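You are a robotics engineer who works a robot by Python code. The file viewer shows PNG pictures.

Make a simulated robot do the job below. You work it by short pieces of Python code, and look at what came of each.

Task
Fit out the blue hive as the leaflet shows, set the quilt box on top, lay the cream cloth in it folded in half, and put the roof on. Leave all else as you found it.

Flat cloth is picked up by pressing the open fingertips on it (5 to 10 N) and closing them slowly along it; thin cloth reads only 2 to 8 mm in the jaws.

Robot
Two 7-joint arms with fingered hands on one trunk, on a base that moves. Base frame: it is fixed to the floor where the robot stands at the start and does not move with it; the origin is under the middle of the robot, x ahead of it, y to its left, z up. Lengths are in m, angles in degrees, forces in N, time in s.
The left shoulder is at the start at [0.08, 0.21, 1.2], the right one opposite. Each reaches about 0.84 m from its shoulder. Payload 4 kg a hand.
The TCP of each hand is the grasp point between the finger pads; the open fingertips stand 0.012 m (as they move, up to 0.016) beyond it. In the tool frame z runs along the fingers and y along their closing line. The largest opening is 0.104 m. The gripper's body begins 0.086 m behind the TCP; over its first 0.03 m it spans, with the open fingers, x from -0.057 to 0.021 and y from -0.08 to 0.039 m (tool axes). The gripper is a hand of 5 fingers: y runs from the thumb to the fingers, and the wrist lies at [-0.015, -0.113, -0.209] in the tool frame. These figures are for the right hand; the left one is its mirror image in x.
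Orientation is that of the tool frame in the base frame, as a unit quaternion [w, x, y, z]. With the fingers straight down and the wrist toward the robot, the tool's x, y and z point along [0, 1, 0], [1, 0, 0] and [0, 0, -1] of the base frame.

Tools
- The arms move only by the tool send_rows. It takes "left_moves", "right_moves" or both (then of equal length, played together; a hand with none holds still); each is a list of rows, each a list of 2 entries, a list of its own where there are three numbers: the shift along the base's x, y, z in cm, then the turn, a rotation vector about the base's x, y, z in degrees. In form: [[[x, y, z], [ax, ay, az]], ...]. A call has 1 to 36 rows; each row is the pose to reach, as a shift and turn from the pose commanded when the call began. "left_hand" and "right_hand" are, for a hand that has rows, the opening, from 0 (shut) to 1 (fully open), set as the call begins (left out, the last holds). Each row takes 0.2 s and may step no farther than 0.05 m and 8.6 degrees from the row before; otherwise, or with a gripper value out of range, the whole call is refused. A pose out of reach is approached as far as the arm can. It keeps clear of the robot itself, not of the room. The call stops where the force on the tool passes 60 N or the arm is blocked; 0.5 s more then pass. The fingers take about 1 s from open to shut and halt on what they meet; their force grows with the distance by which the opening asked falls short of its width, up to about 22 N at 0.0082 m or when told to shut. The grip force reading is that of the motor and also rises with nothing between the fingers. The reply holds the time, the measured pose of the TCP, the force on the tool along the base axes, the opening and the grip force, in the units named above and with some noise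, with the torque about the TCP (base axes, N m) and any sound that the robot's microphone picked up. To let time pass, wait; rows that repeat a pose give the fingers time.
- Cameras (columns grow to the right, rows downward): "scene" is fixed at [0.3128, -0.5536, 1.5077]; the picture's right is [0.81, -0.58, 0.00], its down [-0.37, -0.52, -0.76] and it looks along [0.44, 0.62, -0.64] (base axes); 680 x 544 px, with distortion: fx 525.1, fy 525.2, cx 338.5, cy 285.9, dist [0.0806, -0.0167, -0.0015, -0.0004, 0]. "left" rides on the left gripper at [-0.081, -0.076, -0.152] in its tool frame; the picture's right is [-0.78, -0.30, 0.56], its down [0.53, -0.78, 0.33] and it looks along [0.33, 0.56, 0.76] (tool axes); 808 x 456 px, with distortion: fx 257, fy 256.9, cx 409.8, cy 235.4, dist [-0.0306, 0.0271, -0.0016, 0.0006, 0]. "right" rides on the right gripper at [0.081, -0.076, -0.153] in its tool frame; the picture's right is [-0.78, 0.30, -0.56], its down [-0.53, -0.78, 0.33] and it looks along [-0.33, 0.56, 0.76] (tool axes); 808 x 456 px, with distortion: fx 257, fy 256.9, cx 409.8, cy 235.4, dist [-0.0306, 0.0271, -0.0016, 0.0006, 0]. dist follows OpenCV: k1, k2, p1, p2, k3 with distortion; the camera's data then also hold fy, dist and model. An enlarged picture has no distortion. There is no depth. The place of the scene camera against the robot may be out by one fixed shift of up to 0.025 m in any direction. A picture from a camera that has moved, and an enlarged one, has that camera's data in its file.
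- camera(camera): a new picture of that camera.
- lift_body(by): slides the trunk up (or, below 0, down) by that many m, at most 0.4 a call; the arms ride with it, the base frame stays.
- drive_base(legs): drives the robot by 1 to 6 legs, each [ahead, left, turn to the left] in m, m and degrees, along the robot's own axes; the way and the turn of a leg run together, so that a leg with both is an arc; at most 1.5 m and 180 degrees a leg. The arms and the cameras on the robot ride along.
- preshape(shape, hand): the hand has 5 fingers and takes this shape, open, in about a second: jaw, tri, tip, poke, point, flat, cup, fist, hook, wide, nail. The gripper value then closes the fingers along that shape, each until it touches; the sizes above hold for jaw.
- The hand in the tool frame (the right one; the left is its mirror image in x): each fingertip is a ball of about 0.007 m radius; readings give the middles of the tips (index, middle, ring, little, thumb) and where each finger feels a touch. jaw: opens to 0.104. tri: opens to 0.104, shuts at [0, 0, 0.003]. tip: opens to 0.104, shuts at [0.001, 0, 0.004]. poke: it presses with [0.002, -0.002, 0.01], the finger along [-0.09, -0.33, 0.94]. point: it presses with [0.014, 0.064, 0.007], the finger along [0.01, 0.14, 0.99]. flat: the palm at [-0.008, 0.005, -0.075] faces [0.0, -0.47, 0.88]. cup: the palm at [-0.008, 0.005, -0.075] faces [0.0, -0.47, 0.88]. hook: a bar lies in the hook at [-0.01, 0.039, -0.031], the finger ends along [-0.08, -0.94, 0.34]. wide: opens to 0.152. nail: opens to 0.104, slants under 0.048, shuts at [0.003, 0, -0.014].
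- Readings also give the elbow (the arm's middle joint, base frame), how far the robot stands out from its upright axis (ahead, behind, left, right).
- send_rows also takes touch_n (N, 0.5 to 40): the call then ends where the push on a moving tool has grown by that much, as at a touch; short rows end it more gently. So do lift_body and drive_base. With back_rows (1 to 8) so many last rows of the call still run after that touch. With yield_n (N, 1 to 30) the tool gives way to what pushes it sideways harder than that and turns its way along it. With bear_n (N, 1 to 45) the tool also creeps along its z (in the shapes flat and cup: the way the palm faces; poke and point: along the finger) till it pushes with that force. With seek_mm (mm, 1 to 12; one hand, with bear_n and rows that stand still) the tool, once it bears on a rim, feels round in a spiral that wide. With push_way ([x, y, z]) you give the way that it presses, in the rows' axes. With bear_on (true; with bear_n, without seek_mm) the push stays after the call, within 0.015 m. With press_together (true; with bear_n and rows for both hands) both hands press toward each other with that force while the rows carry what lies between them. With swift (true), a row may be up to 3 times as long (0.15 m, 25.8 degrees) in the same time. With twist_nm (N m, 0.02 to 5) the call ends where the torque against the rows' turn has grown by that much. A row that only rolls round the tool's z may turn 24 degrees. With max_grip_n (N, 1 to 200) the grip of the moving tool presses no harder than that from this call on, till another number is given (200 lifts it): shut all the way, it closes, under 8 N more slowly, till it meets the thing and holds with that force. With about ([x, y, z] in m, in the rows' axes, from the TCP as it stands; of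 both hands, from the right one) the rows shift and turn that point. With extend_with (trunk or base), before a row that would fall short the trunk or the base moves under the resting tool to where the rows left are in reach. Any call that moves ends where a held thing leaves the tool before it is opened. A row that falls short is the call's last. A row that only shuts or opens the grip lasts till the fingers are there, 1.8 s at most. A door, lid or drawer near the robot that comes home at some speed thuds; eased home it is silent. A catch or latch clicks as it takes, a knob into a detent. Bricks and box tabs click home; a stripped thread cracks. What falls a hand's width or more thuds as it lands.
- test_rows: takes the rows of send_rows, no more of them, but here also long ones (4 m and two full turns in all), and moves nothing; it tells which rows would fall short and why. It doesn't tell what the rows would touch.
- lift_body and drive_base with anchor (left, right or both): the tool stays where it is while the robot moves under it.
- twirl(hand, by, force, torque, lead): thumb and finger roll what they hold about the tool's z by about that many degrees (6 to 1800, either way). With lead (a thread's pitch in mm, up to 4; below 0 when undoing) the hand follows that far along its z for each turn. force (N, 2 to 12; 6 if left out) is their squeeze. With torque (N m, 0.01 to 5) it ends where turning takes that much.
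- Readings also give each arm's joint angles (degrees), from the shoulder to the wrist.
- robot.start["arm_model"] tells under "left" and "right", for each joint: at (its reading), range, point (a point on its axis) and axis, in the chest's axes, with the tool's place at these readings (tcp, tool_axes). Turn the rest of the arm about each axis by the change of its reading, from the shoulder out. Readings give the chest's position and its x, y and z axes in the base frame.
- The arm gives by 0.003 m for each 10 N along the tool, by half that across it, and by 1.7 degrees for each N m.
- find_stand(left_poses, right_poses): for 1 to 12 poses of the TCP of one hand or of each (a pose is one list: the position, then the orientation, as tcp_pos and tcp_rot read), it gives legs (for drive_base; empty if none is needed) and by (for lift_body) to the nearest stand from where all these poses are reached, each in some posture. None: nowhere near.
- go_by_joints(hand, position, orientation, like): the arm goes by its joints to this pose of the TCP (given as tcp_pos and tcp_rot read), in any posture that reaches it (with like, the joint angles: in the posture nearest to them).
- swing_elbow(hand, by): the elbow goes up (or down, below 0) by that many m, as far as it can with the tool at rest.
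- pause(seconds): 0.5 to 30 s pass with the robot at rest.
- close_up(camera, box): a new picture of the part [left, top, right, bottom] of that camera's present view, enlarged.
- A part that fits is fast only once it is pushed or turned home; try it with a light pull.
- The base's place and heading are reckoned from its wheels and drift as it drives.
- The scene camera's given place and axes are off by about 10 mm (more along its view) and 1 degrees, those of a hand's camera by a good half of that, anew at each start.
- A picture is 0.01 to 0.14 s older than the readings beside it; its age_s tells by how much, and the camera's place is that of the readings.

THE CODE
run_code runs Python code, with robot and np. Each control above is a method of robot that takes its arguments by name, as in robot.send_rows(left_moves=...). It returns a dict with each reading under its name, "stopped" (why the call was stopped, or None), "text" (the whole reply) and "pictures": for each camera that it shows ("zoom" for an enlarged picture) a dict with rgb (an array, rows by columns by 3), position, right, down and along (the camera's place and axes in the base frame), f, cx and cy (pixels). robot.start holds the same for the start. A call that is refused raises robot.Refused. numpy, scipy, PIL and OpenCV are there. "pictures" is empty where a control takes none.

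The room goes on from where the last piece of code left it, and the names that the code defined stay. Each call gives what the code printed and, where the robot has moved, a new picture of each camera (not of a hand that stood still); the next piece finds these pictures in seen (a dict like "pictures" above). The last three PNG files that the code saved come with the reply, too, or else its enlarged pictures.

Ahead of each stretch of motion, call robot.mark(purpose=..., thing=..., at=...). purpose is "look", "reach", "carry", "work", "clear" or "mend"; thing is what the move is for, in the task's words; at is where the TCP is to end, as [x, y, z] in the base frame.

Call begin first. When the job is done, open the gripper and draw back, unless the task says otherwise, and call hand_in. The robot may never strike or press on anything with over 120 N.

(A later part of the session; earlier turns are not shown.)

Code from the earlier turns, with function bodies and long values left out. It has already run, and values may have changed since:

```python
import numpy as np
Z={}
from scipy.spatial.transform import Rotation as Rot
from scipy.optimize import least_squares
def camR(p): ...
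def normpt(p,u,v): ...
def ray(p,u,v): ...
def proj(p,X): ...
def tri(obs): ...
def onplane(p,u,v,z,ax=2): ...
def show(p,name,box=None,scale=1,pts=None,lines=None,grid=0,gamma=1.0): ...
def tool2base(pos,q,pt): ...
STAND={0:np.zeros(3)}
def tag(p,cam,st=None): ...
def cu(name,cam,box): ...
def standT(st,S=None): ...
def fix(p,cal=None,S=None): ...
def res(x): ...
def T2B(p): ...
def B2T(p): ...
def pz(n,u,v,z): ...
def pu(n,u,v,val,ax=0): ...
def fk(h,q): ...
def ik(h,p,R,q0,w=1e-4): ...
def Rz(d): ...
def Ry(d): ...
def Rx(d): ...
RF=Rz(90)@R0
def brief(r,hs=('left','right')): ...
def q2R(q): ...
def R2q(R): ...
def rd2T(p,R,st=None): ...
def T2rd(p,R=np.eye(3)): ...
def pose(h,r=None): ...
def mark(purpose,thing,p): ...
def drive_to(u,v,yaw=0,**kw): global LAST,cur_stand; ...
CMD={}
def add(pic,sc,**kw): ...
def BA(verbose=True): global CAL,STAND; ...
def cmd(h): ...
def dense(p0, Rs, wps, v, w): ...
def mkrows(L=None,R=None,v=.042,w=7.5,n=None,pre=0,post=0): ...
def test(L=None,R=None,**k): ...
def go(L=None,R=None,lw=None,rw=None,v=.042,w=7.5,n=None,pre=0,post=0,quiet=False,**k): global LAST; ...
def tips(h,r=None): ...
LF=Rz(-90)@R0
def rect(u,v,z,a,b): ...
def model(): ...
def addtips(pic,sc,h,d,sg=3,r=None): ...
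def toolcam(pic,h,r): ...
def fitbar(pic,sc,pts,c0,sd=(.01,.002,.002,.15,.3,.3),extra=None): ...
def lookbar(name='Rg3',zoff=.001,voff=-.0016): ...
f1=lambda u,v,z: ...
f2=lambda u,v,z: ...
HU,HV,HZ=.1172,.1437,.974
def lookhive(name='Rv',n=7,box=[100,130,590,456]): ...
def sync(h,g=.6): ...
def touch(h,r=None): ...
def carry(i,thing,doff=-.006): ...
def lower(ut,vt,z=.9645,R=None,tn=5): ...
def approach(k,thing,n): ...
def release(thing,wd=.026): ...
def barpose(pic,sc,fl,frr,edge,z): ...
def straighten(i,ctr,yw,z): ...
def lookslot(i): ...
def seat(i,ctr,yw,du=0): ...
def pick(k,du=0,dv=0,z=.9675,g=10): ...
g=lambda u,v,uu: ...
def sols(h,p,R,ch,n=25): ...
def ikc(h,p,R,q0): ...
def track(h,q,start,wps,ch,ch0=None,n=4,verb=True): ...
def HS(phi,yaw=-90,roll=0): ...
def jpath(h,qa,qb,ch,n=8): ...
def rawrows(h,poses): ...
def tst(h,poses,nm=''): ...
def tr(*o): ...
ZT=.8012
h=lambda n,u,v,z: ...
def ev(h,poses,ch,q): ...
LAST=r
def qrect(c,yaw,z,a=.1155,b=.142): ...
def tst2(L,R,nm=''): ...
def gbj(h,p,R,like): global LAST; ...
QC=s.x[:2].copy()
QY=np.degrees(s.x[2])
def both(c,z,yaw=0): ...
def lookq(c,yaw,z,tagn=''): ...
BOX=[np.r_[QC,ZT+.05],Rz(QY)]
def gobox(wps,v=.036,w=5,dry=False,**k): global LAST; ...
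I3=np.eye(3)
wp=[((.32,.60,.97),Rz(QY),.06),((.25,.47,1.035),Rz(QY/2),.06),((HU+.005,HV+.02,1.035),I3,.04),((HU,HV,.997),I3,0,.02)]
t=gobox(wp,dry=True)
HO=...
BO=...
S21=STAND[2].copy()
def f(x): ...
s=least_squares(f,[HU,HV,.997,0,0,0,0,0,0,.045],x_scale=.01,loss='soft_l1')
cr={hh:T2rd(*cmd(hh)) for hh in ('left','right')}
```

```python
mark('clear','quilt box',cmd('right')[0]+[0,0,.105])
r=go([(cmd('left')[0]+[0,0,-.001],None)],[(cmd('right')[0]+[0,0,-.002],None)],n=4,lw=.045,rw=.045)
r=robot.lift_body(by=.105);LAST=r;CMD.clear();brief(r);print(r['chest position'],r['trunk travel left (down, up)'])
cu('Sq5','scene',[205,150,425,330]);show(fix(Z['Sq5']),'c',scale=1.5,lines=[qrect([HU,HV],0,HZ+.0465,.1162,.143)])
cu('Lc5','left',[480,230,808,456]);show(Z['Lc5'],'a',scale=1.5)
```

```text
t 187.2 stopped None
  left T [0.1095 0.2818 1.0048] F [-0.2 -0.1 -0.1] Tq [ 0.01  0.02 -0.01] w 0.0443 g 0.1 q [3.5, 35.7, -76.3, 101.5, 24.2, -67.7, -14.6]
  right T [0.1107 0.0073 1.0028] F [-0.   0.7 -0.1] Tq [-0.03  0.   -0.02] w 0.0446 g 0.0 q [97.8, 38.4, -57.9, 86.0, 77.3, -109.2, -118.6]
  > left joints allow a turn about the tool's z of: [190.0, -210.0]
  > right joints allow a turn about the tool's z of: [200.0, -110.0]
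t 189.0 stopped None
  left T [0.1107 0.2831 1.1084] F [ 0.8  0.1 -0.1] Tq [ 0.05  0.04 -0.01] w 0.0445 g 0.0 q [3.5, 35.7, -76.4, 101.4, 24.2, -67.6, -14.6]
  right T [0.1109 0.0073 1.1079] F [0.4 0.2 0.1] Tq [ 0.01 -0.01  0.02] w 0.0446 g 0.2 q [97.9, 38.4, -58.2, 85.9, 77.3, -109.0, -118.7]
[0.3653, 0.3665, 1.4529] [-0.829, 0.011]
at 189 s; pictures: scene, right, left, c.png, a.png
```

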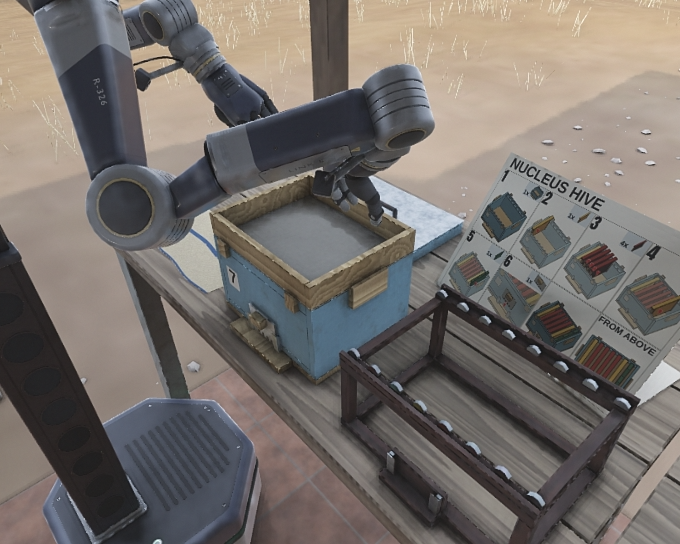

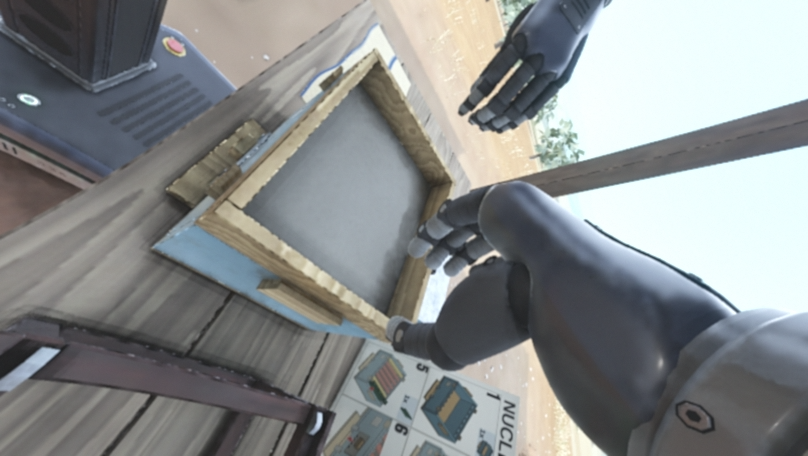

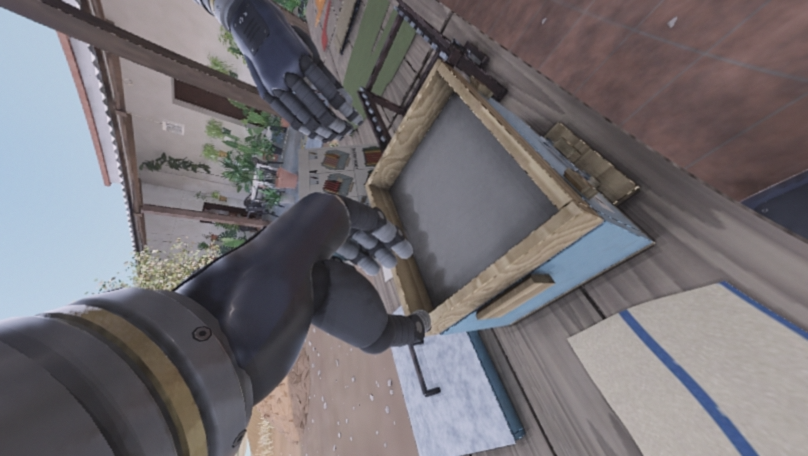

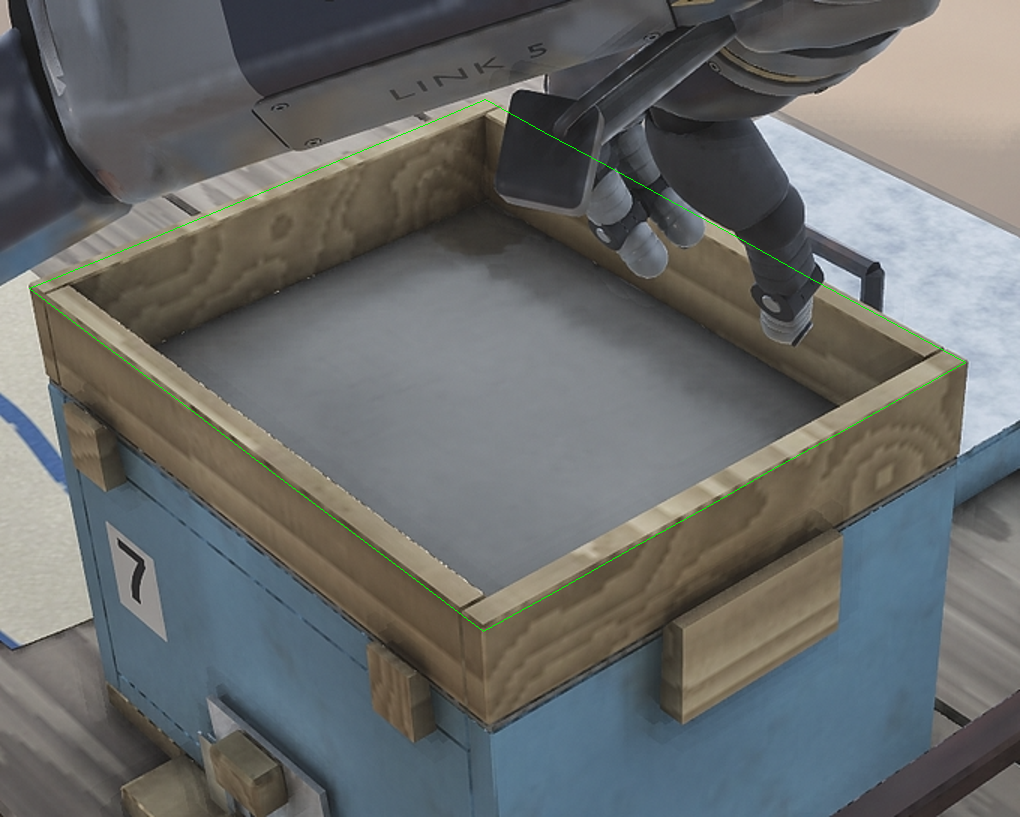

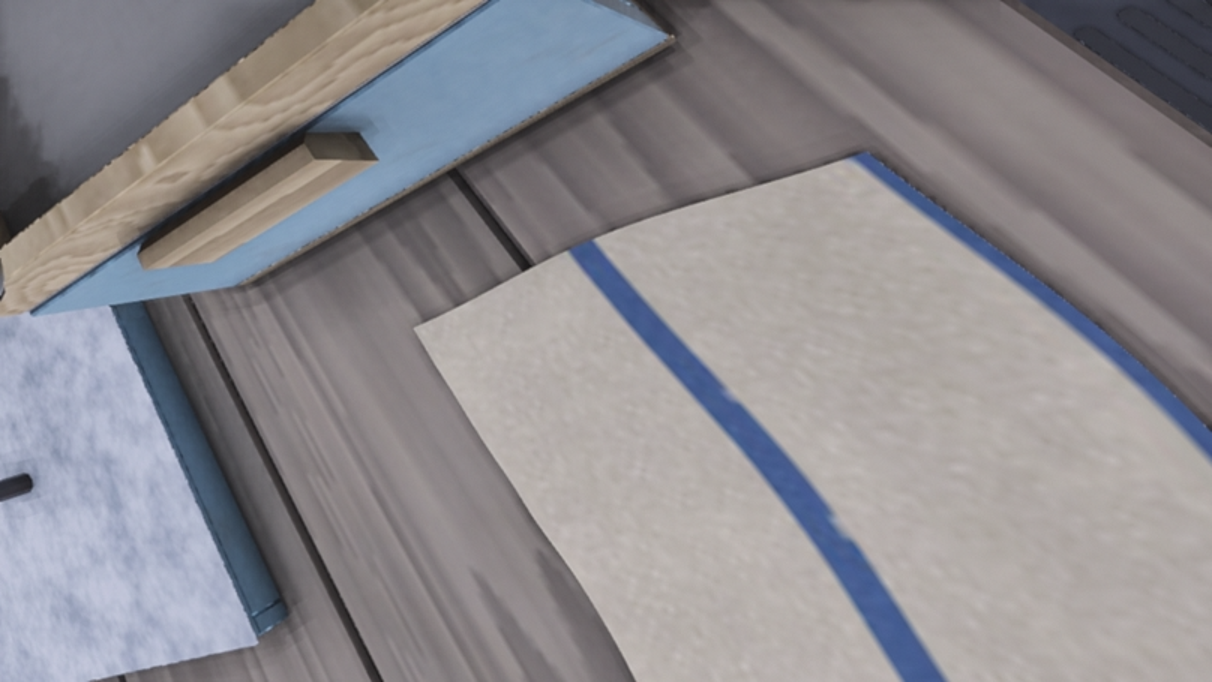

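```python
zc=ZT+.003
print('Lc5 right end',[h('Lc5',u,v,zc)[:2] for u,v in [(866,152),(700,202),(582,245),(414,327)]])
print('R2a right end',[h('R2a',u,v,zc)[:2] for u,v in [(262,466),(477,520)]])
print('R2b left end',[h('R2b',u,v,zc)[:2] for u,v in [(146,120),(262,264),(348,373)]])
print('Lq1 left far',h('Lq1',987,226,zc)[:2])
print('front edge',[h('R2a',u,v,zc)[:2] for u,v in [(0,288),(180,174),(350,100),(525,0)]])
print('back edge',[h('R2a',u,v,zc)[:2] for u,v in [(615,355),(710,255),(760,180),(828,80)]])
print('box floor',pu('Sq5',487/1.5,199/1.5,HU+.105))
ch=rd2T(LAST['chest position'],I3)[0];print(ch)
CV=.549
for nm,un,uf in [('Lnear',.018,.135),('Rnear',.135,.018)]:
    def PP(du,v,z,psi=0): return ((un+du,v,z),Ry(-psi)@LF),((uf+du,v,z),Ry(-psi)@RF)
    seq=[PP(0,CV,1.08),PP(0,CV,.9),PP(0,CV,.814),PP(0,CV,1.05),PP(.02,.45,1.22),PP(.04,.27,1.2),PP(.04,.15,1.09),PP(.04,.06,1.0)]
    tst2([s_[0] for s_ in seq],[s_[1] for s_ in seq],nm)
```

```text
Lc5 right end [array([-0.0126,  0.3467]), array([0.0356, 0.3405]), array([0.0792, 0.3376]), array([0.1625, 0.3404])]
R2a right end [array([0.0736, 0.3421]), array([0.1563, 0.3453])]
R2b left end [array([-0.0233,  0.7623]), array([0.0671, 0.7594]), array([0.151 , 0.7553])]
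Lq1 left far [0.1562 0.7622]
front edge [array([-0.0199,  0.3701]), array([-0.0233,  0.428 ]), array([-0.0167,  0.4909]), array([-0.0164,  0.5988])]
back edge [array([0.158 , 0.4469]), array([0.1659, 0.5392]), array([0.16  , 0.6183]), array([0.1508, 0.7565])]
box floor [0.2222 0.275  0.9794]
[-0.2254  0.4313  1.4529]
Lnear every row is in reach | []
Rnear left hand would fall short: row 8 (row 8: joint 4 at its end (1 is at the shoulder); short by 0.034 m and 0.0 degrees; the last pose is in reach with the trunk moved by -0.1 m; with extend_with the robot looks for a place from which the rows are in reach) | []
at 189 s; pictures: scene
```

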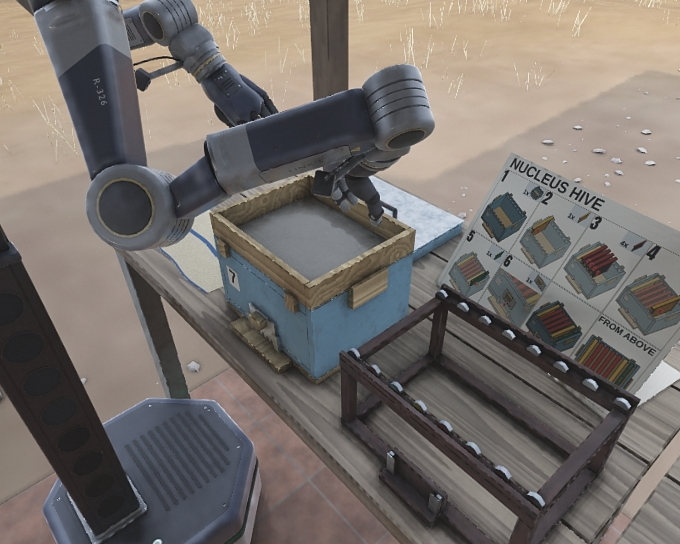

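```python
CV=.552;UN,UF=.013,.133
mark('reach','cream cloth',[UF,CV,.814])
L=[((UN+.01,.50,1.07),Ry(-6)@LF,.08),((UN,CV,.93),LF,.06),((UN,CV,.826),LF,0,.03)]
R=[((UF,.36,1.11),Ry(-10)@RF,.1),((UF,.53,1.04),Ry(-3)@RF,.06),((UF,CV,.92),RF,.04),((UF,CV,.826),RF,0,.03)]
kw,_=mkrows(L,R);t=robot.test_rows(**kw)['text'];print(len(kw['left_moves']),t.split('\n')[0])
if 'every row is in reach' in t:
    r=go(L,R,lw=.06,rw=.06);sync('left',.7);sync('right',.7)
    print(tips('left'),tips('right'),rd2T(r['right_elbow'],I3)[0])
```

```text
22 every row is in reach
t 194.6 stopped None
  left T [0.0113 0.5519 0.8265] F [-0.5  0.7  0. ] Tq [-0.02  0.    0.  ] w 0.0598 g 0.1 q [80.6, 37.4, -142.0, 74.9, 84.5, -31.0, -87.7]
  right T [0.1343 0.5534 0.8273] F [-0.3  0.2  1.1] Tq [0.02 0.03 0.  ] w 0.0589 g 0.1 q [-9.2, 28.4, -61.7, 39.2, 71.7, -34.2, -69.3]
  > left joints allow a turn about the tool's z of: [90.0, -10.0]
  > right joints allow a turn about the tool's z of: [100.0, -30.0]
[[0.0053 0.5145 0.8228]
 [0.023  0.5146 0.8223]
 [0.0398 0.5148 0.8256]
 [0.0535 0.5116 0.8388]
 [0.0114 0.5899 0.8232]] [[0.1283 0.5904 0.8234]
 [0.1451 0.59   0.8224]
 [0.1617 0.5905 0.8275]
 [0.1775 0.5929 0.8405]
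 [0.1337 0.5161 0.8248]] [-0.013   0.2313  1.1854]
at 195 s; pictures: scene, right, left
```

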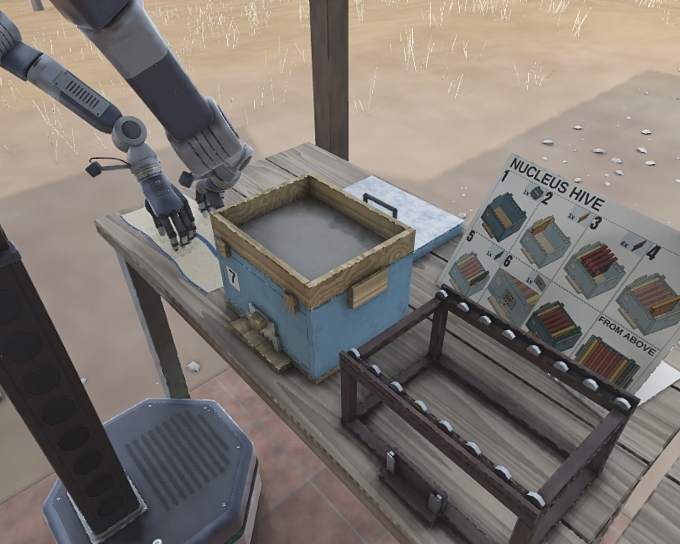

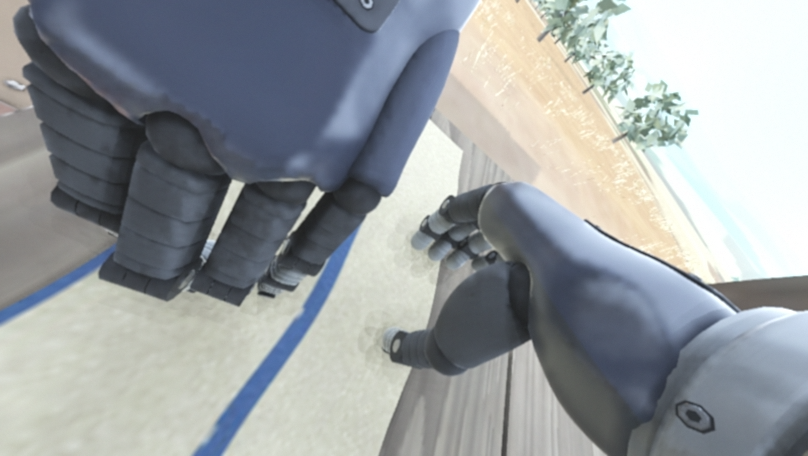

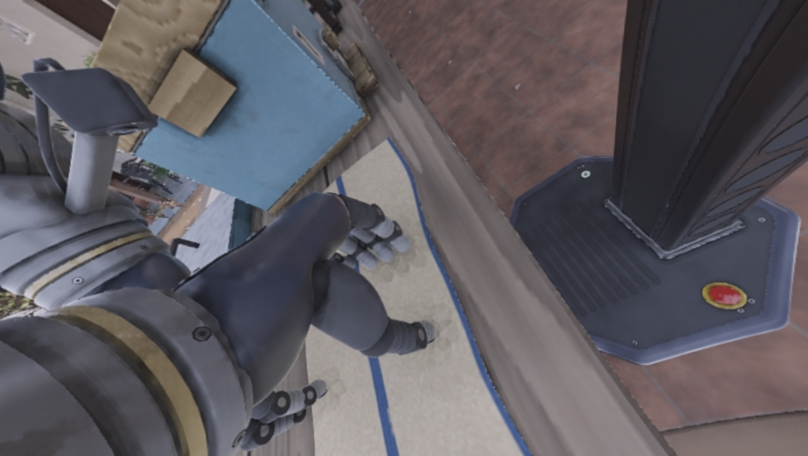

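```python
def PP(du,v,z,psi=0): return ((UN+du,v,z),Ry(-psi)@LF),((UF+du,v,z),Ry(-psi)@RF)
seq=[PP(0,CV,.814),PP(0,CV,1.05),PP(.02,.45,1.22),PP(.04,.27,1.2),PP(.04,.15,1.09),PP(.04,.06,1.0)]
tst2([s_[0] for s_ in seq],[s_[1] for s_ in seq])
mark('work','cream cloth',[UF,CV,.814])
r=go([((UN,CV,.8155),LF)],[((UF,CV,.8155),RF)],n=3,post=5,bear_n=7)
print(tips('left'),tips('right'))
```

```text
every row is in reach | []
t 196.7 stopped None
  left T [0.0124 0.5489 0.8117] F [-0.3 -0.7  6.9] Tq [-0.09 -0.    0.03] w 0.0603 g 0.1 q [80.0, 34.8, -140.2, 70.4, 86.8, -31.8, -92.5]
  right T [0.1326 0.5545 0.8125] F [-0.3 -0.5  7. ] Tq [-0.02 -0.04  0.01] w 0.059 g 0.1 q [-13.6, 29.1, -58.3, 32.9, 78.2, -32.6, -76.9]
  > left joints allow a turn about the tool's z of: [90.0, -10.0]
  > right joints allow a turn about the tool's z of: [10.0, -20.0]
[[0.006  0.5115 0.808 ]
 [0.0237 0.5115 0.8075]
 [0.0405 0.5116 0.8108]
 [0.0542 0.5083 0.824 ]
 [0.0127 0.5869 0.8084]] [[0.1264 0.5915 0.8088]
 [0.1432 0.5911 0.8079]
 [0.1598 0.5917 0.8129]
 [0.1756 0.5941 0.8259]
 [0.1322 0.5172 0.8098]]
at 197 s; pictures: scene, right, left
```

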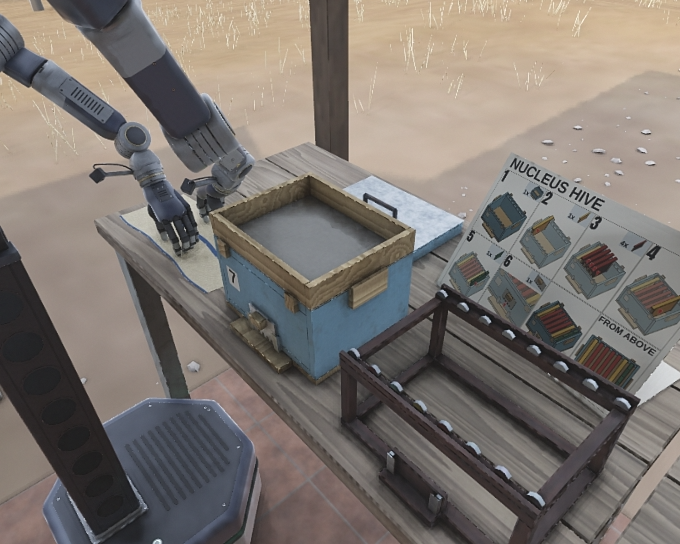

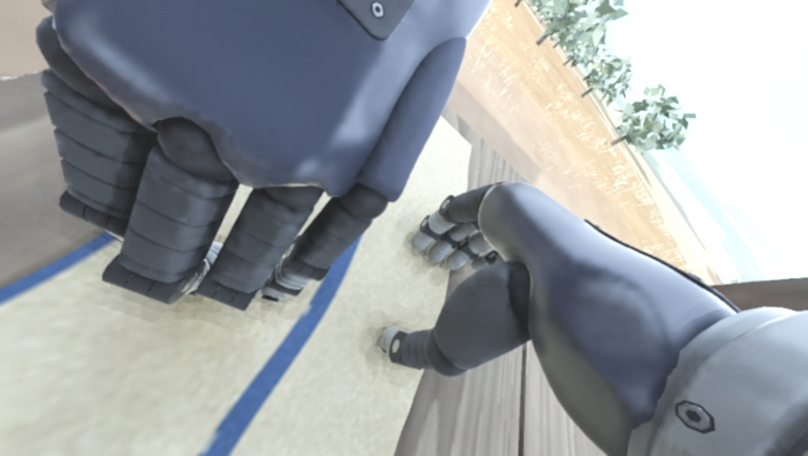

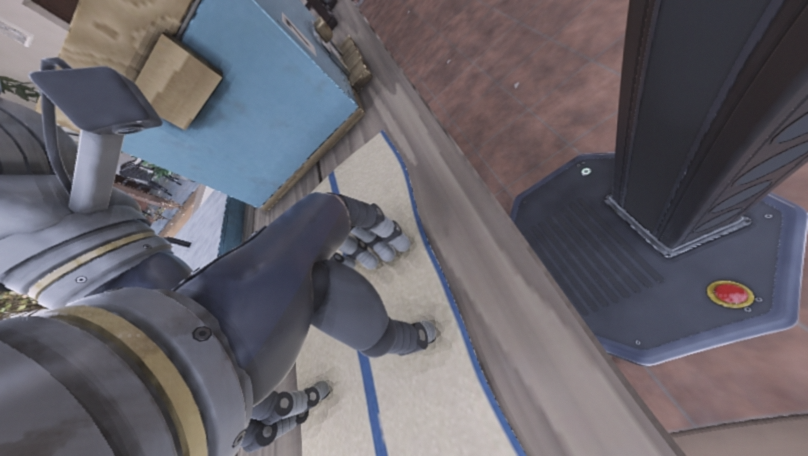

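```python
r=go([(cmd('left')[0],None)],[(cmd('right')[0],None)],n=12,lw=0,rw=0,bear_n=7,max_grip_n=7.5)
print(np.array(r['left_fingertips']),np.array(r['right_fingertips']))
cu('Lc6','left',[300,110,560,400]);show(Z['Lc6'],'a',scale=1.5)
cu('Rc6','right',[300,170,520,400]);show(Z['Rc6'],'b',scale=1.5)
cu('Sc6','scene',[110,170,250,300]);show(Z['Sc6'],'c',scale=1.2)
```

```text
t 199.6 stopped None
  left T [0.0135 0.549  0.8139] F [ 1.6 -0.3  6.3] Tq [ 0.04 -0.05  0.01] w 0.0 g 7.1 q [80.0, 35.0, -140.5, 70.9, 86.2, -31.5, -91.7]
  right T [0.1324 0.5546 0.8122] F [-0.2  1.   7.3] Tq [-0.18  0.06  0.01] w 0.0125 g 1.2 q [-13.8, 29.2, -58.3, 32.9, 78.0, -32.6, -76.7]
  > left joints allow a turn about the tool's z of: [90.0, -10.0]
  > right joints allow a turn about the tool's z of: [10.0, -20.0]
[[-0.0065  0.0032  0.0035]
 [ 0.0111  0.0013  0.005 ]
 [ 0.0278 -0.0014  0.0009]
 [ 0.0426  0.0023 -0.0123]
 [ 0.0013 -0.0125  0.0037]] [[ 0.0057  0.0005  0.0037]
 [-0.011   0.0022  0.004 ]
 [-0.0275 -0.0012 -0.0002]
 [-0.0433  0.0012 -0.0123]
 [-0.0005 -0.0322  0.0031]]
at 200 s; pictures: scene, right, left, a.png, b.png, c.png
```

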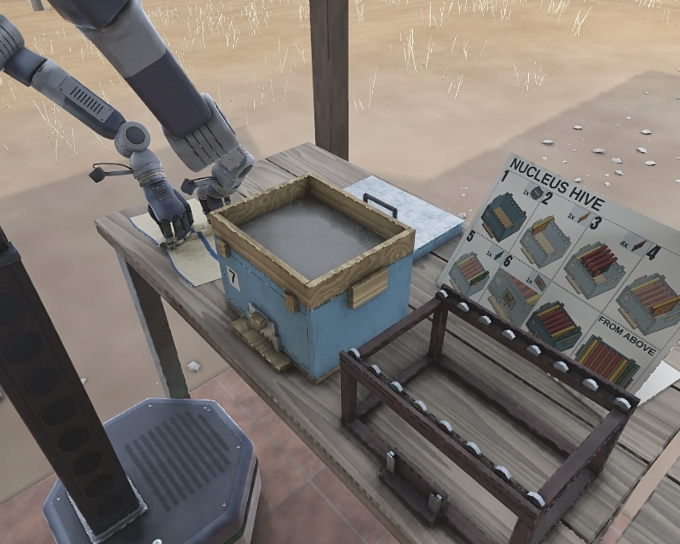

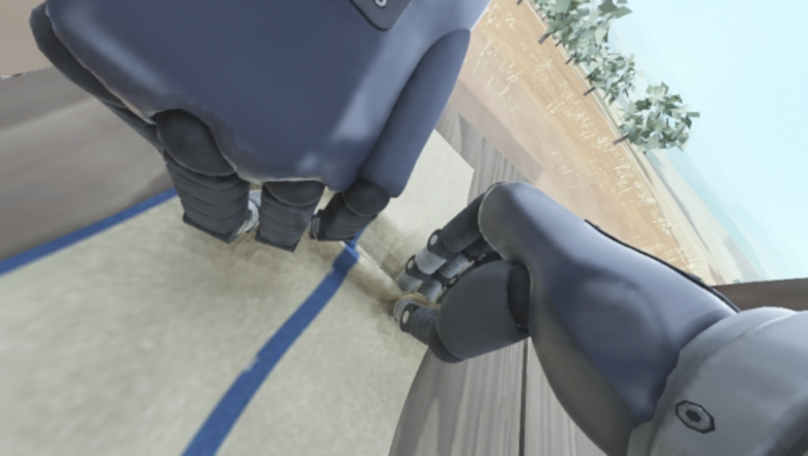

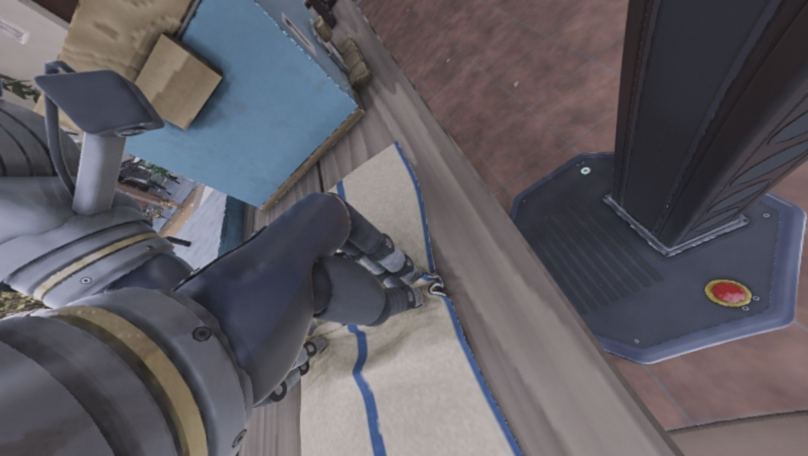

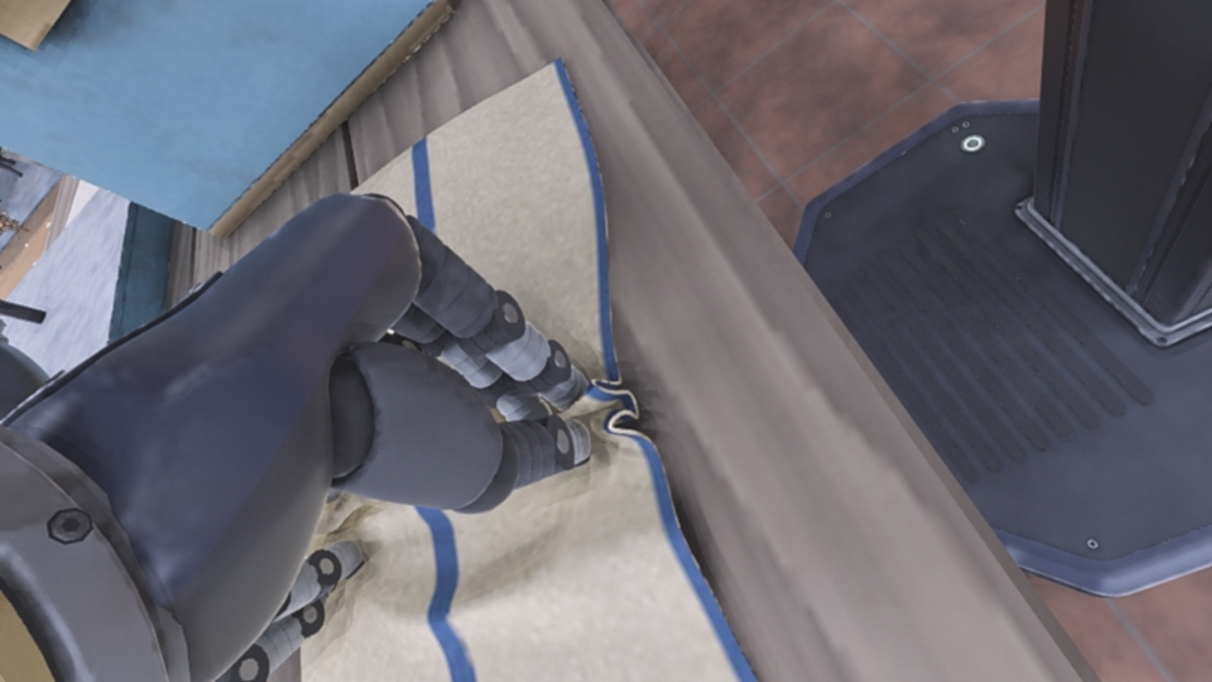

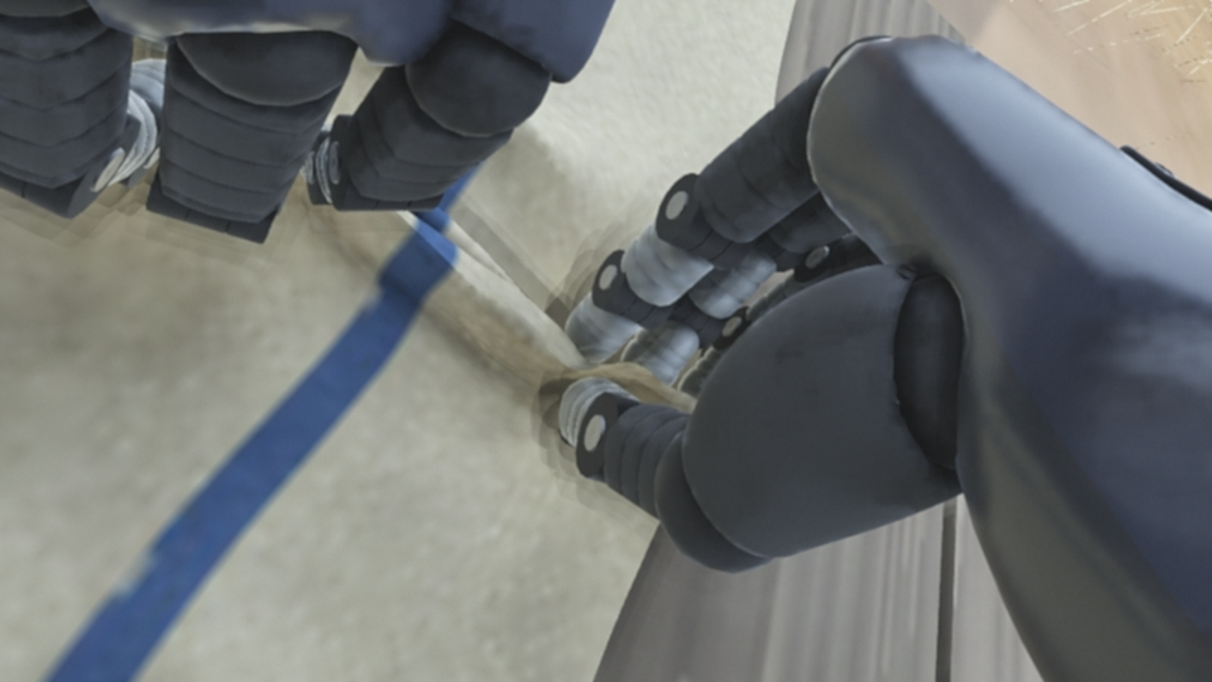

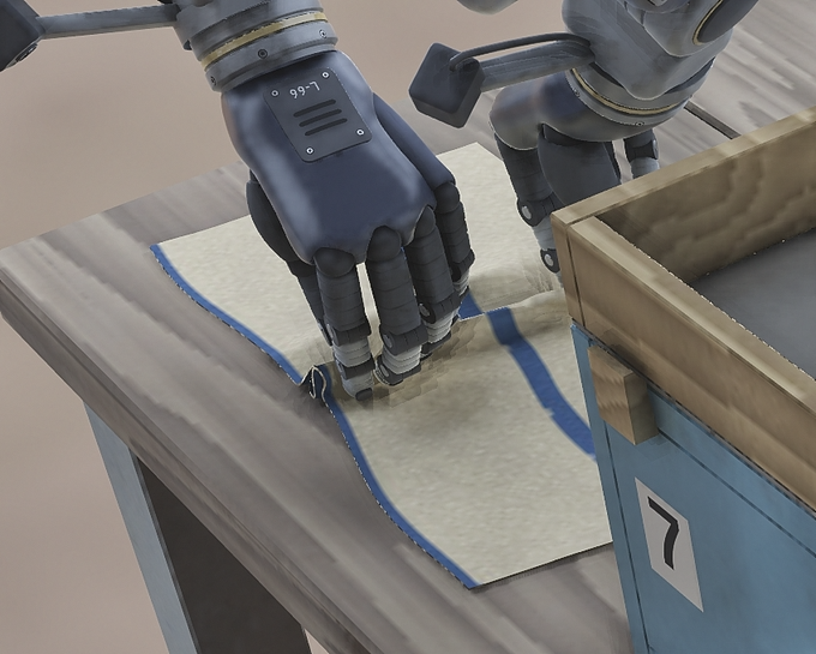

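```python
r=go([(cmd('left')[0],None)],[(cmd('right')[0],None)],n=7,lw=0,rw=0,bear_n=5,max_grip_n=20)
print(np.array(r['left_fingertips']),np.array(r['right_fingertips']))
cu('Lc6','left',[300,110,560,400]);show(Z['Lc6'],'a',scale=1.5)
cu('Rc6','right',[300,170,520,400]);show(Z['Rc6'],'b',scale=1.5)
```

```text
t 201.8 stopped None
  left T [0.0142 0.55   0.8126] F [1.5 0.5 5.7] Tq [ 0.   -0.06 -0.03] w 0.0 g 20.2 q [80.0, 35.0, -140.4, 70.9, 86.3, -31.6, -91.8]
  right T [0.1323 0.5543 0.812 ] F [-0.8 -0.2  4.3] Tq [-0.04 -0.02 -0.04] w 0.0 g 20.2 q [-13.6, 29.1, -58.3, 33.0, 77.9, -32.6, -76.7]
  > left joints allow a turn about the tool's z of: [90.0, -10.0]
  > right joints allow a turn about the tool's z of: [10.0, -20.0]
[[-0.0071  0.0017  0.0037]
 [ 0.0097  0.0016  0.0049]
 [ 0.0278 -0.0014  0.0009]
 [ 0.0426  0.0023 -0.0123]
 [ 0.0006 -0.0107  0.0041]] [[ 0.0047 -0.0003  0.0031]
 [-0.0111 -0.0022  0.003 ]
 [-0.0275 -0.0012 -0.0002]
 [-0.0433  0.0012 -0.0123]
 [-0.0003 -0.0128  0.0022]]
at 202 s; pictures: scene, right, a.png, b.png
```

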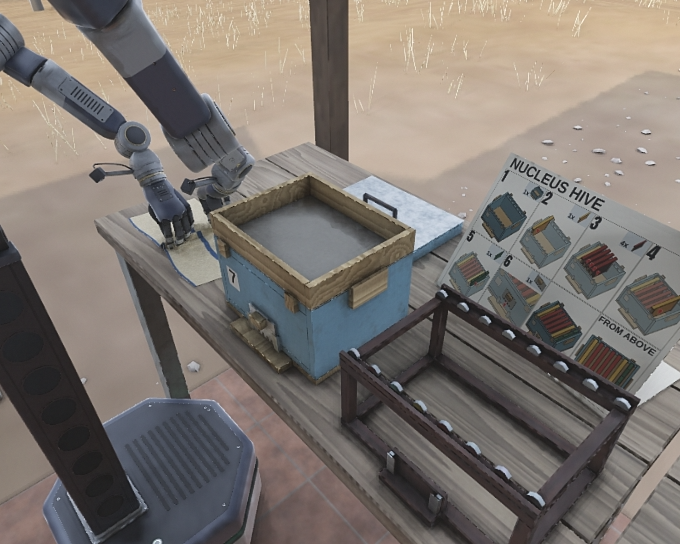

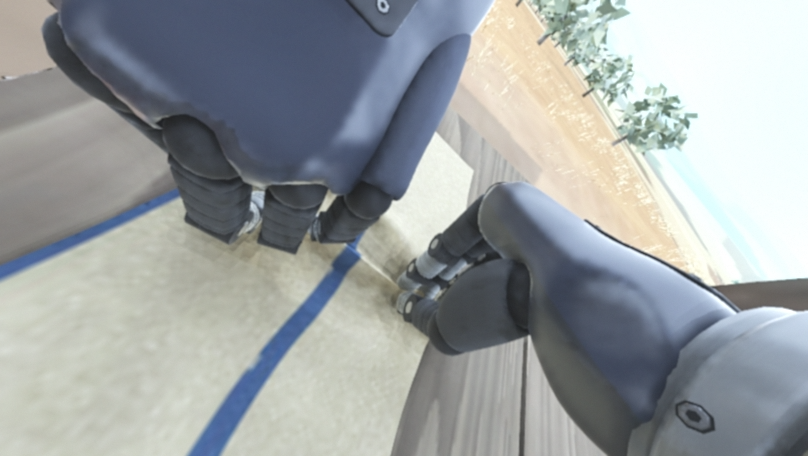

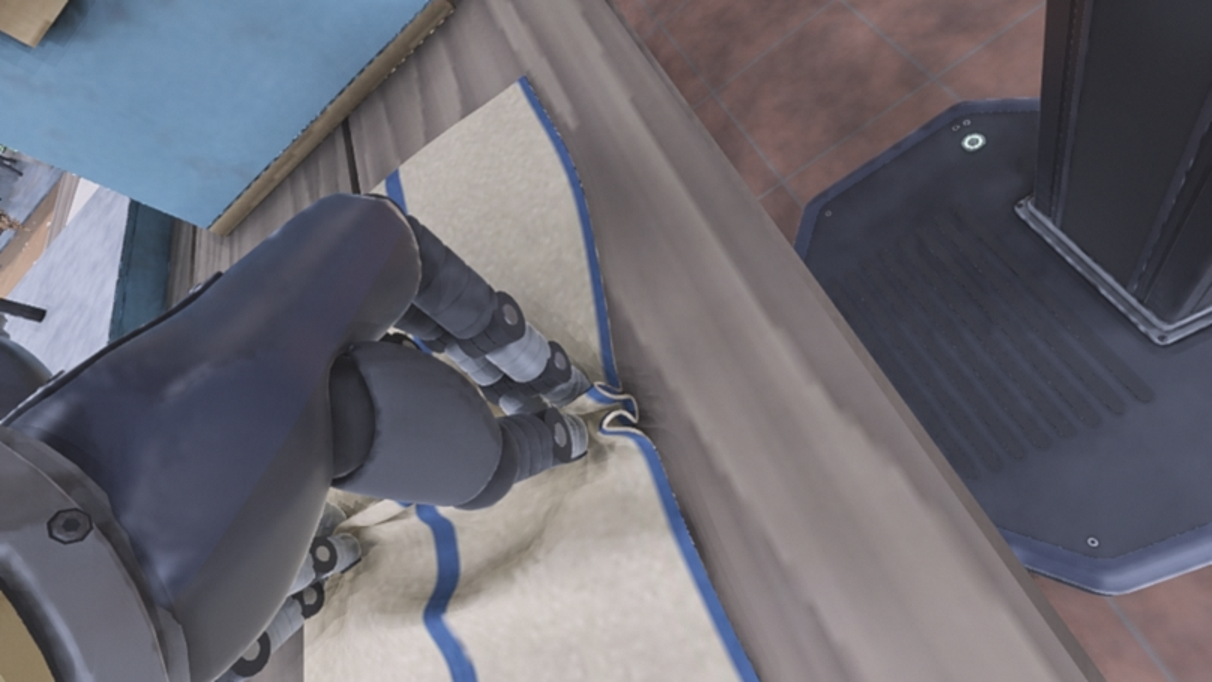

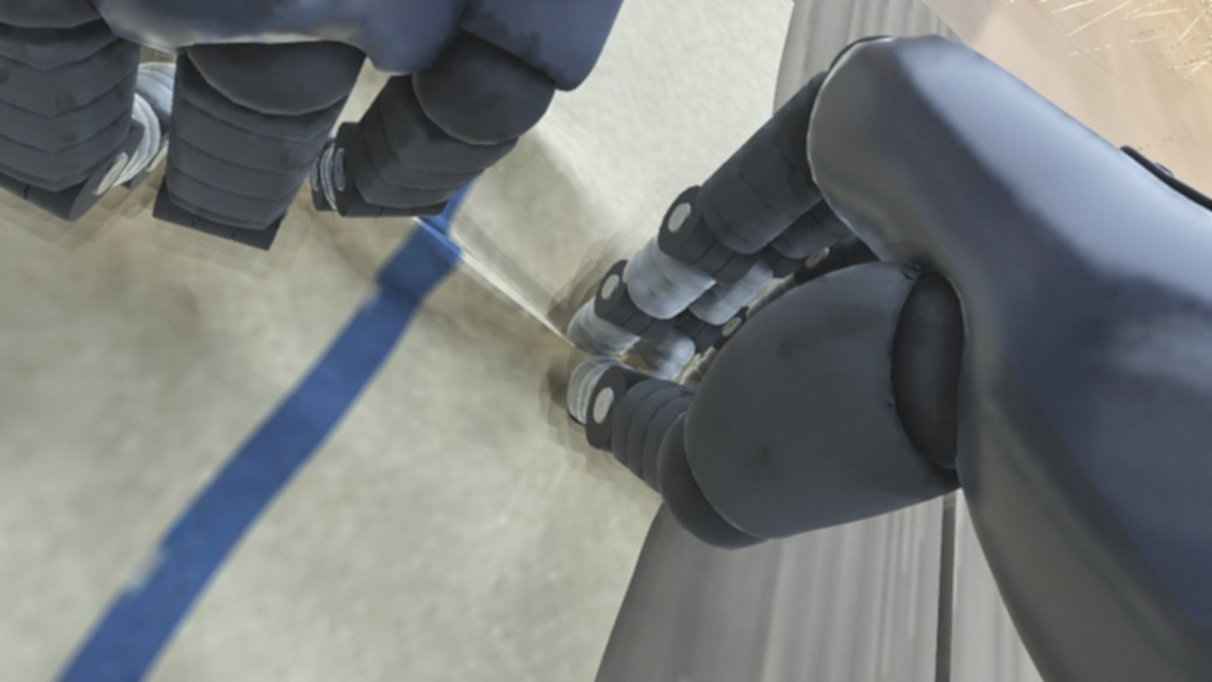

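```python
mark('work','cream cloth',[UF,CV,1.04])
L=[((UN,CV-.004,.85),LF,.01,.012),((UN,CV-.005,1.04),LF,0,.024)]
R=[((UF+.001,CV+.005,.85),RF,.01,.012),((UF+.001,CV+.006,1.04),RF,0,.024)]
r=go(L,R,v=.03);sync('left',.7);sync('right',.7)
cu('Lc7','left',[280,110,620,420]);show(Z['Lc7'],'a',scale=1.5)
cu('Sc7','scene',[90,90,290,300]);show(Z['Sc7'],'c',scale=1.5)
```

```text
t 204.9 stopped None
  left T [0.0123 0.5487 1.0384] F [ 2.5 -0.2  0.6] Tq [-0.03 -0.05  0.  ] w 0.0 g 19.7 q [81.5, 59.5, -132.0, 118.8, 69.4, -47.0, -48.7]
  right T [0.1341 0.5558 1.0377] F [-2.1 -0.1 -0.6] Tq [ 0.    0.02 -0.01] w 0.0 g 19.9 q [8.8, 31.4, -66.2, 84.2, 49.1, -65.6, -35.2]
  > left joints allow a turn about the tool's z of: [80.0, -30.0]
  > right joints allow a turn about the tool's z of: [90.0, -140.0]
at 206 s; pictures: scene, right, left, a.png, c.png
```

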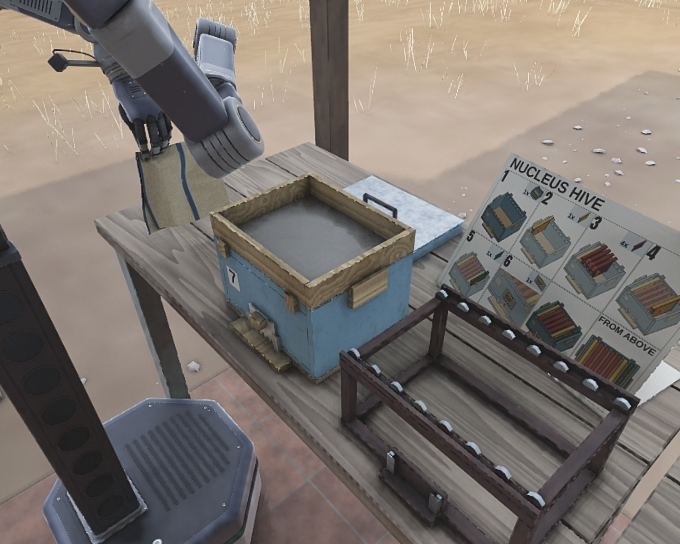

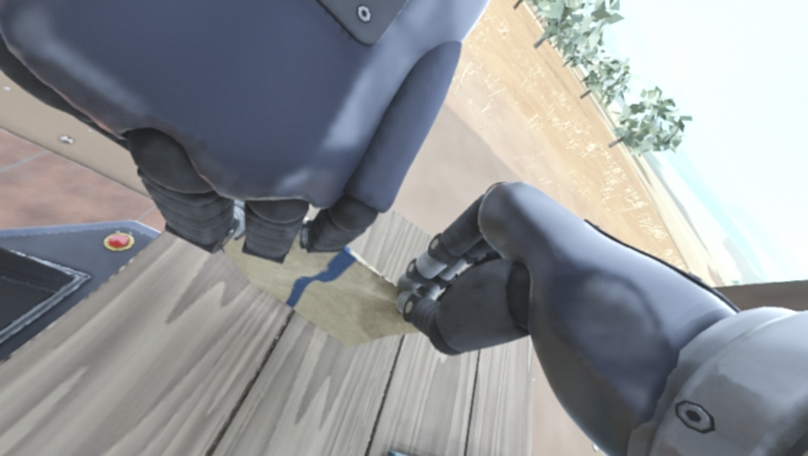

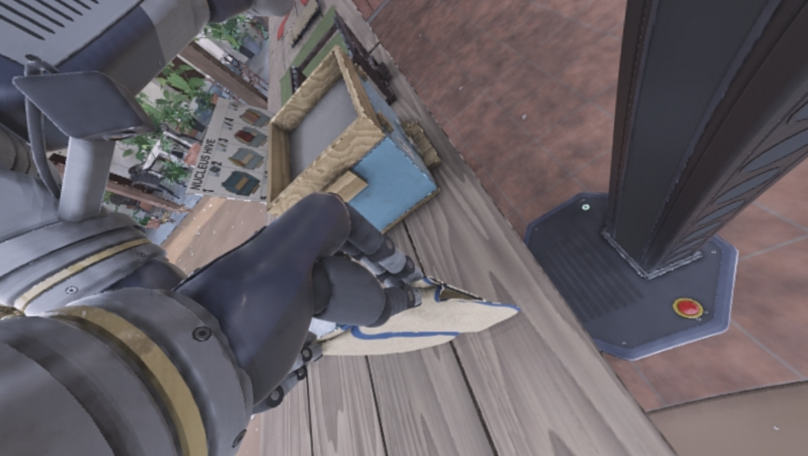

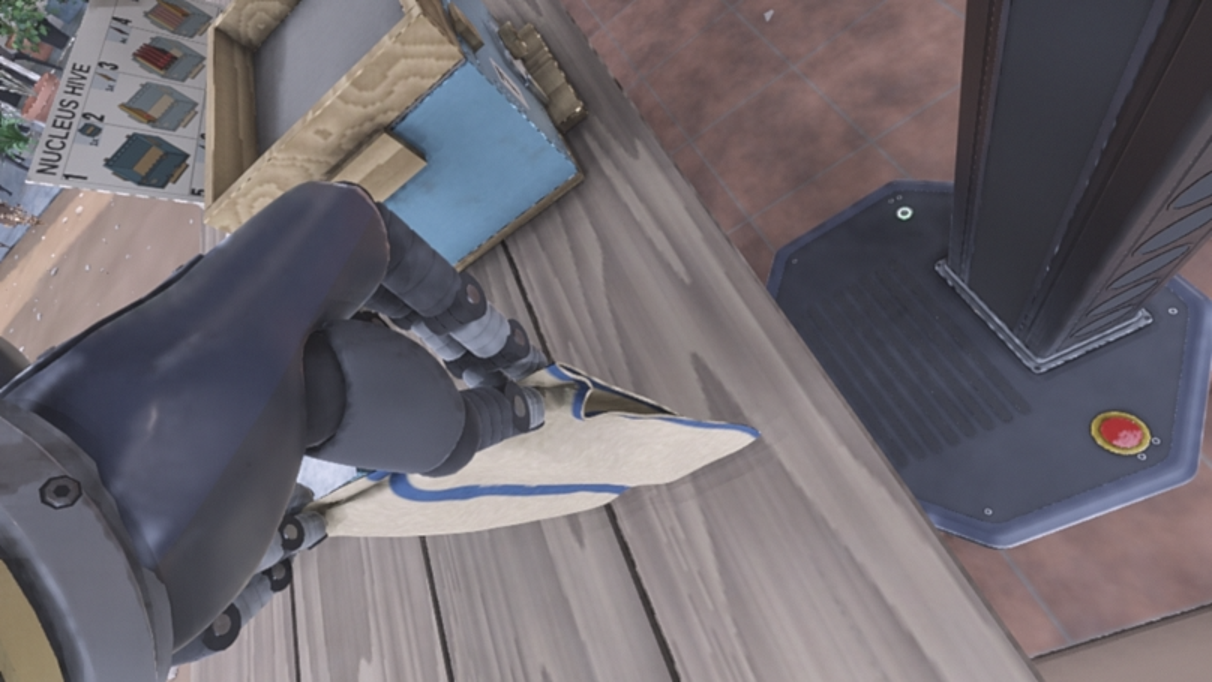

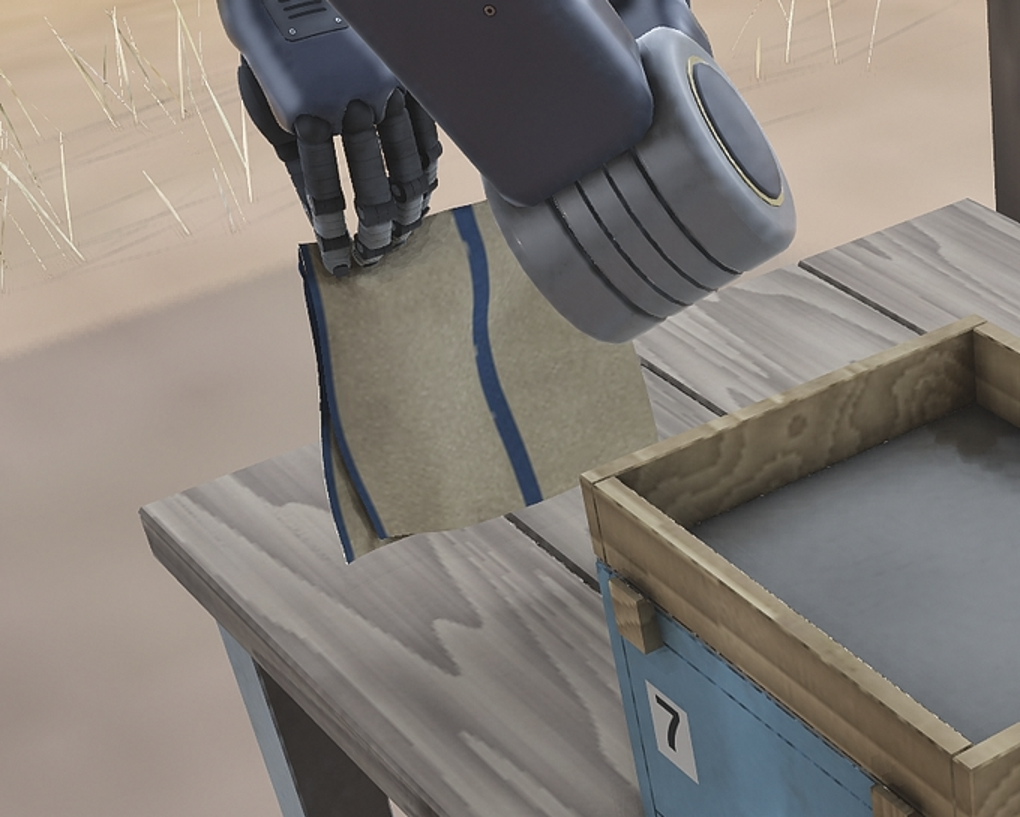

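```python
print('left layer front',*tr(('Sc7',1.5,349,562),('Lc7',1.5,759,435)))
for vv in (.545,.555): print(vv,[pu('Sc7',u/1.5,v/1.5,vv,1) for u,v in [(349,562),(384,539),(532,503),(300,244),(463,206),(656,436),(634,342)]])
cu('Rc7','right',[200,180,460,380]);show(Z['Rc7'],'b',scale=1.5)
```

```text
left layer front [-0.0249  0.5614  0.8495] [0.0009 0.0009]
0.545 [array([-0.0291,  0.545 ,  0.86  ]), array([-0.0059,  0.545 ,  0.8653]), array([0.0875, 0.545 , 0.8493]), array([-0.0071,  0.545 ,  1.0493]), array([0.0853, 0.545 , 1.0412]), array([0.1773, 0.545 , 0.8596]), array([0.1733, 0.545 , 0.9264])]
0.555 [array([-0.0259,  0.555 ,  0.8535]), array([-0.0025,  0.555 ,  0.8589]), array([0.0918, 0.555 , 0.8427]), array([-0.0037,  0.555 ,  1.0446]), array([0.0896, 0.555 , 1.0365]), array([0.1825, 0.555 , 0.8532]), array([0.1785, 0.555 , 0.9206])]
at 206 s; pictures: b.png
```

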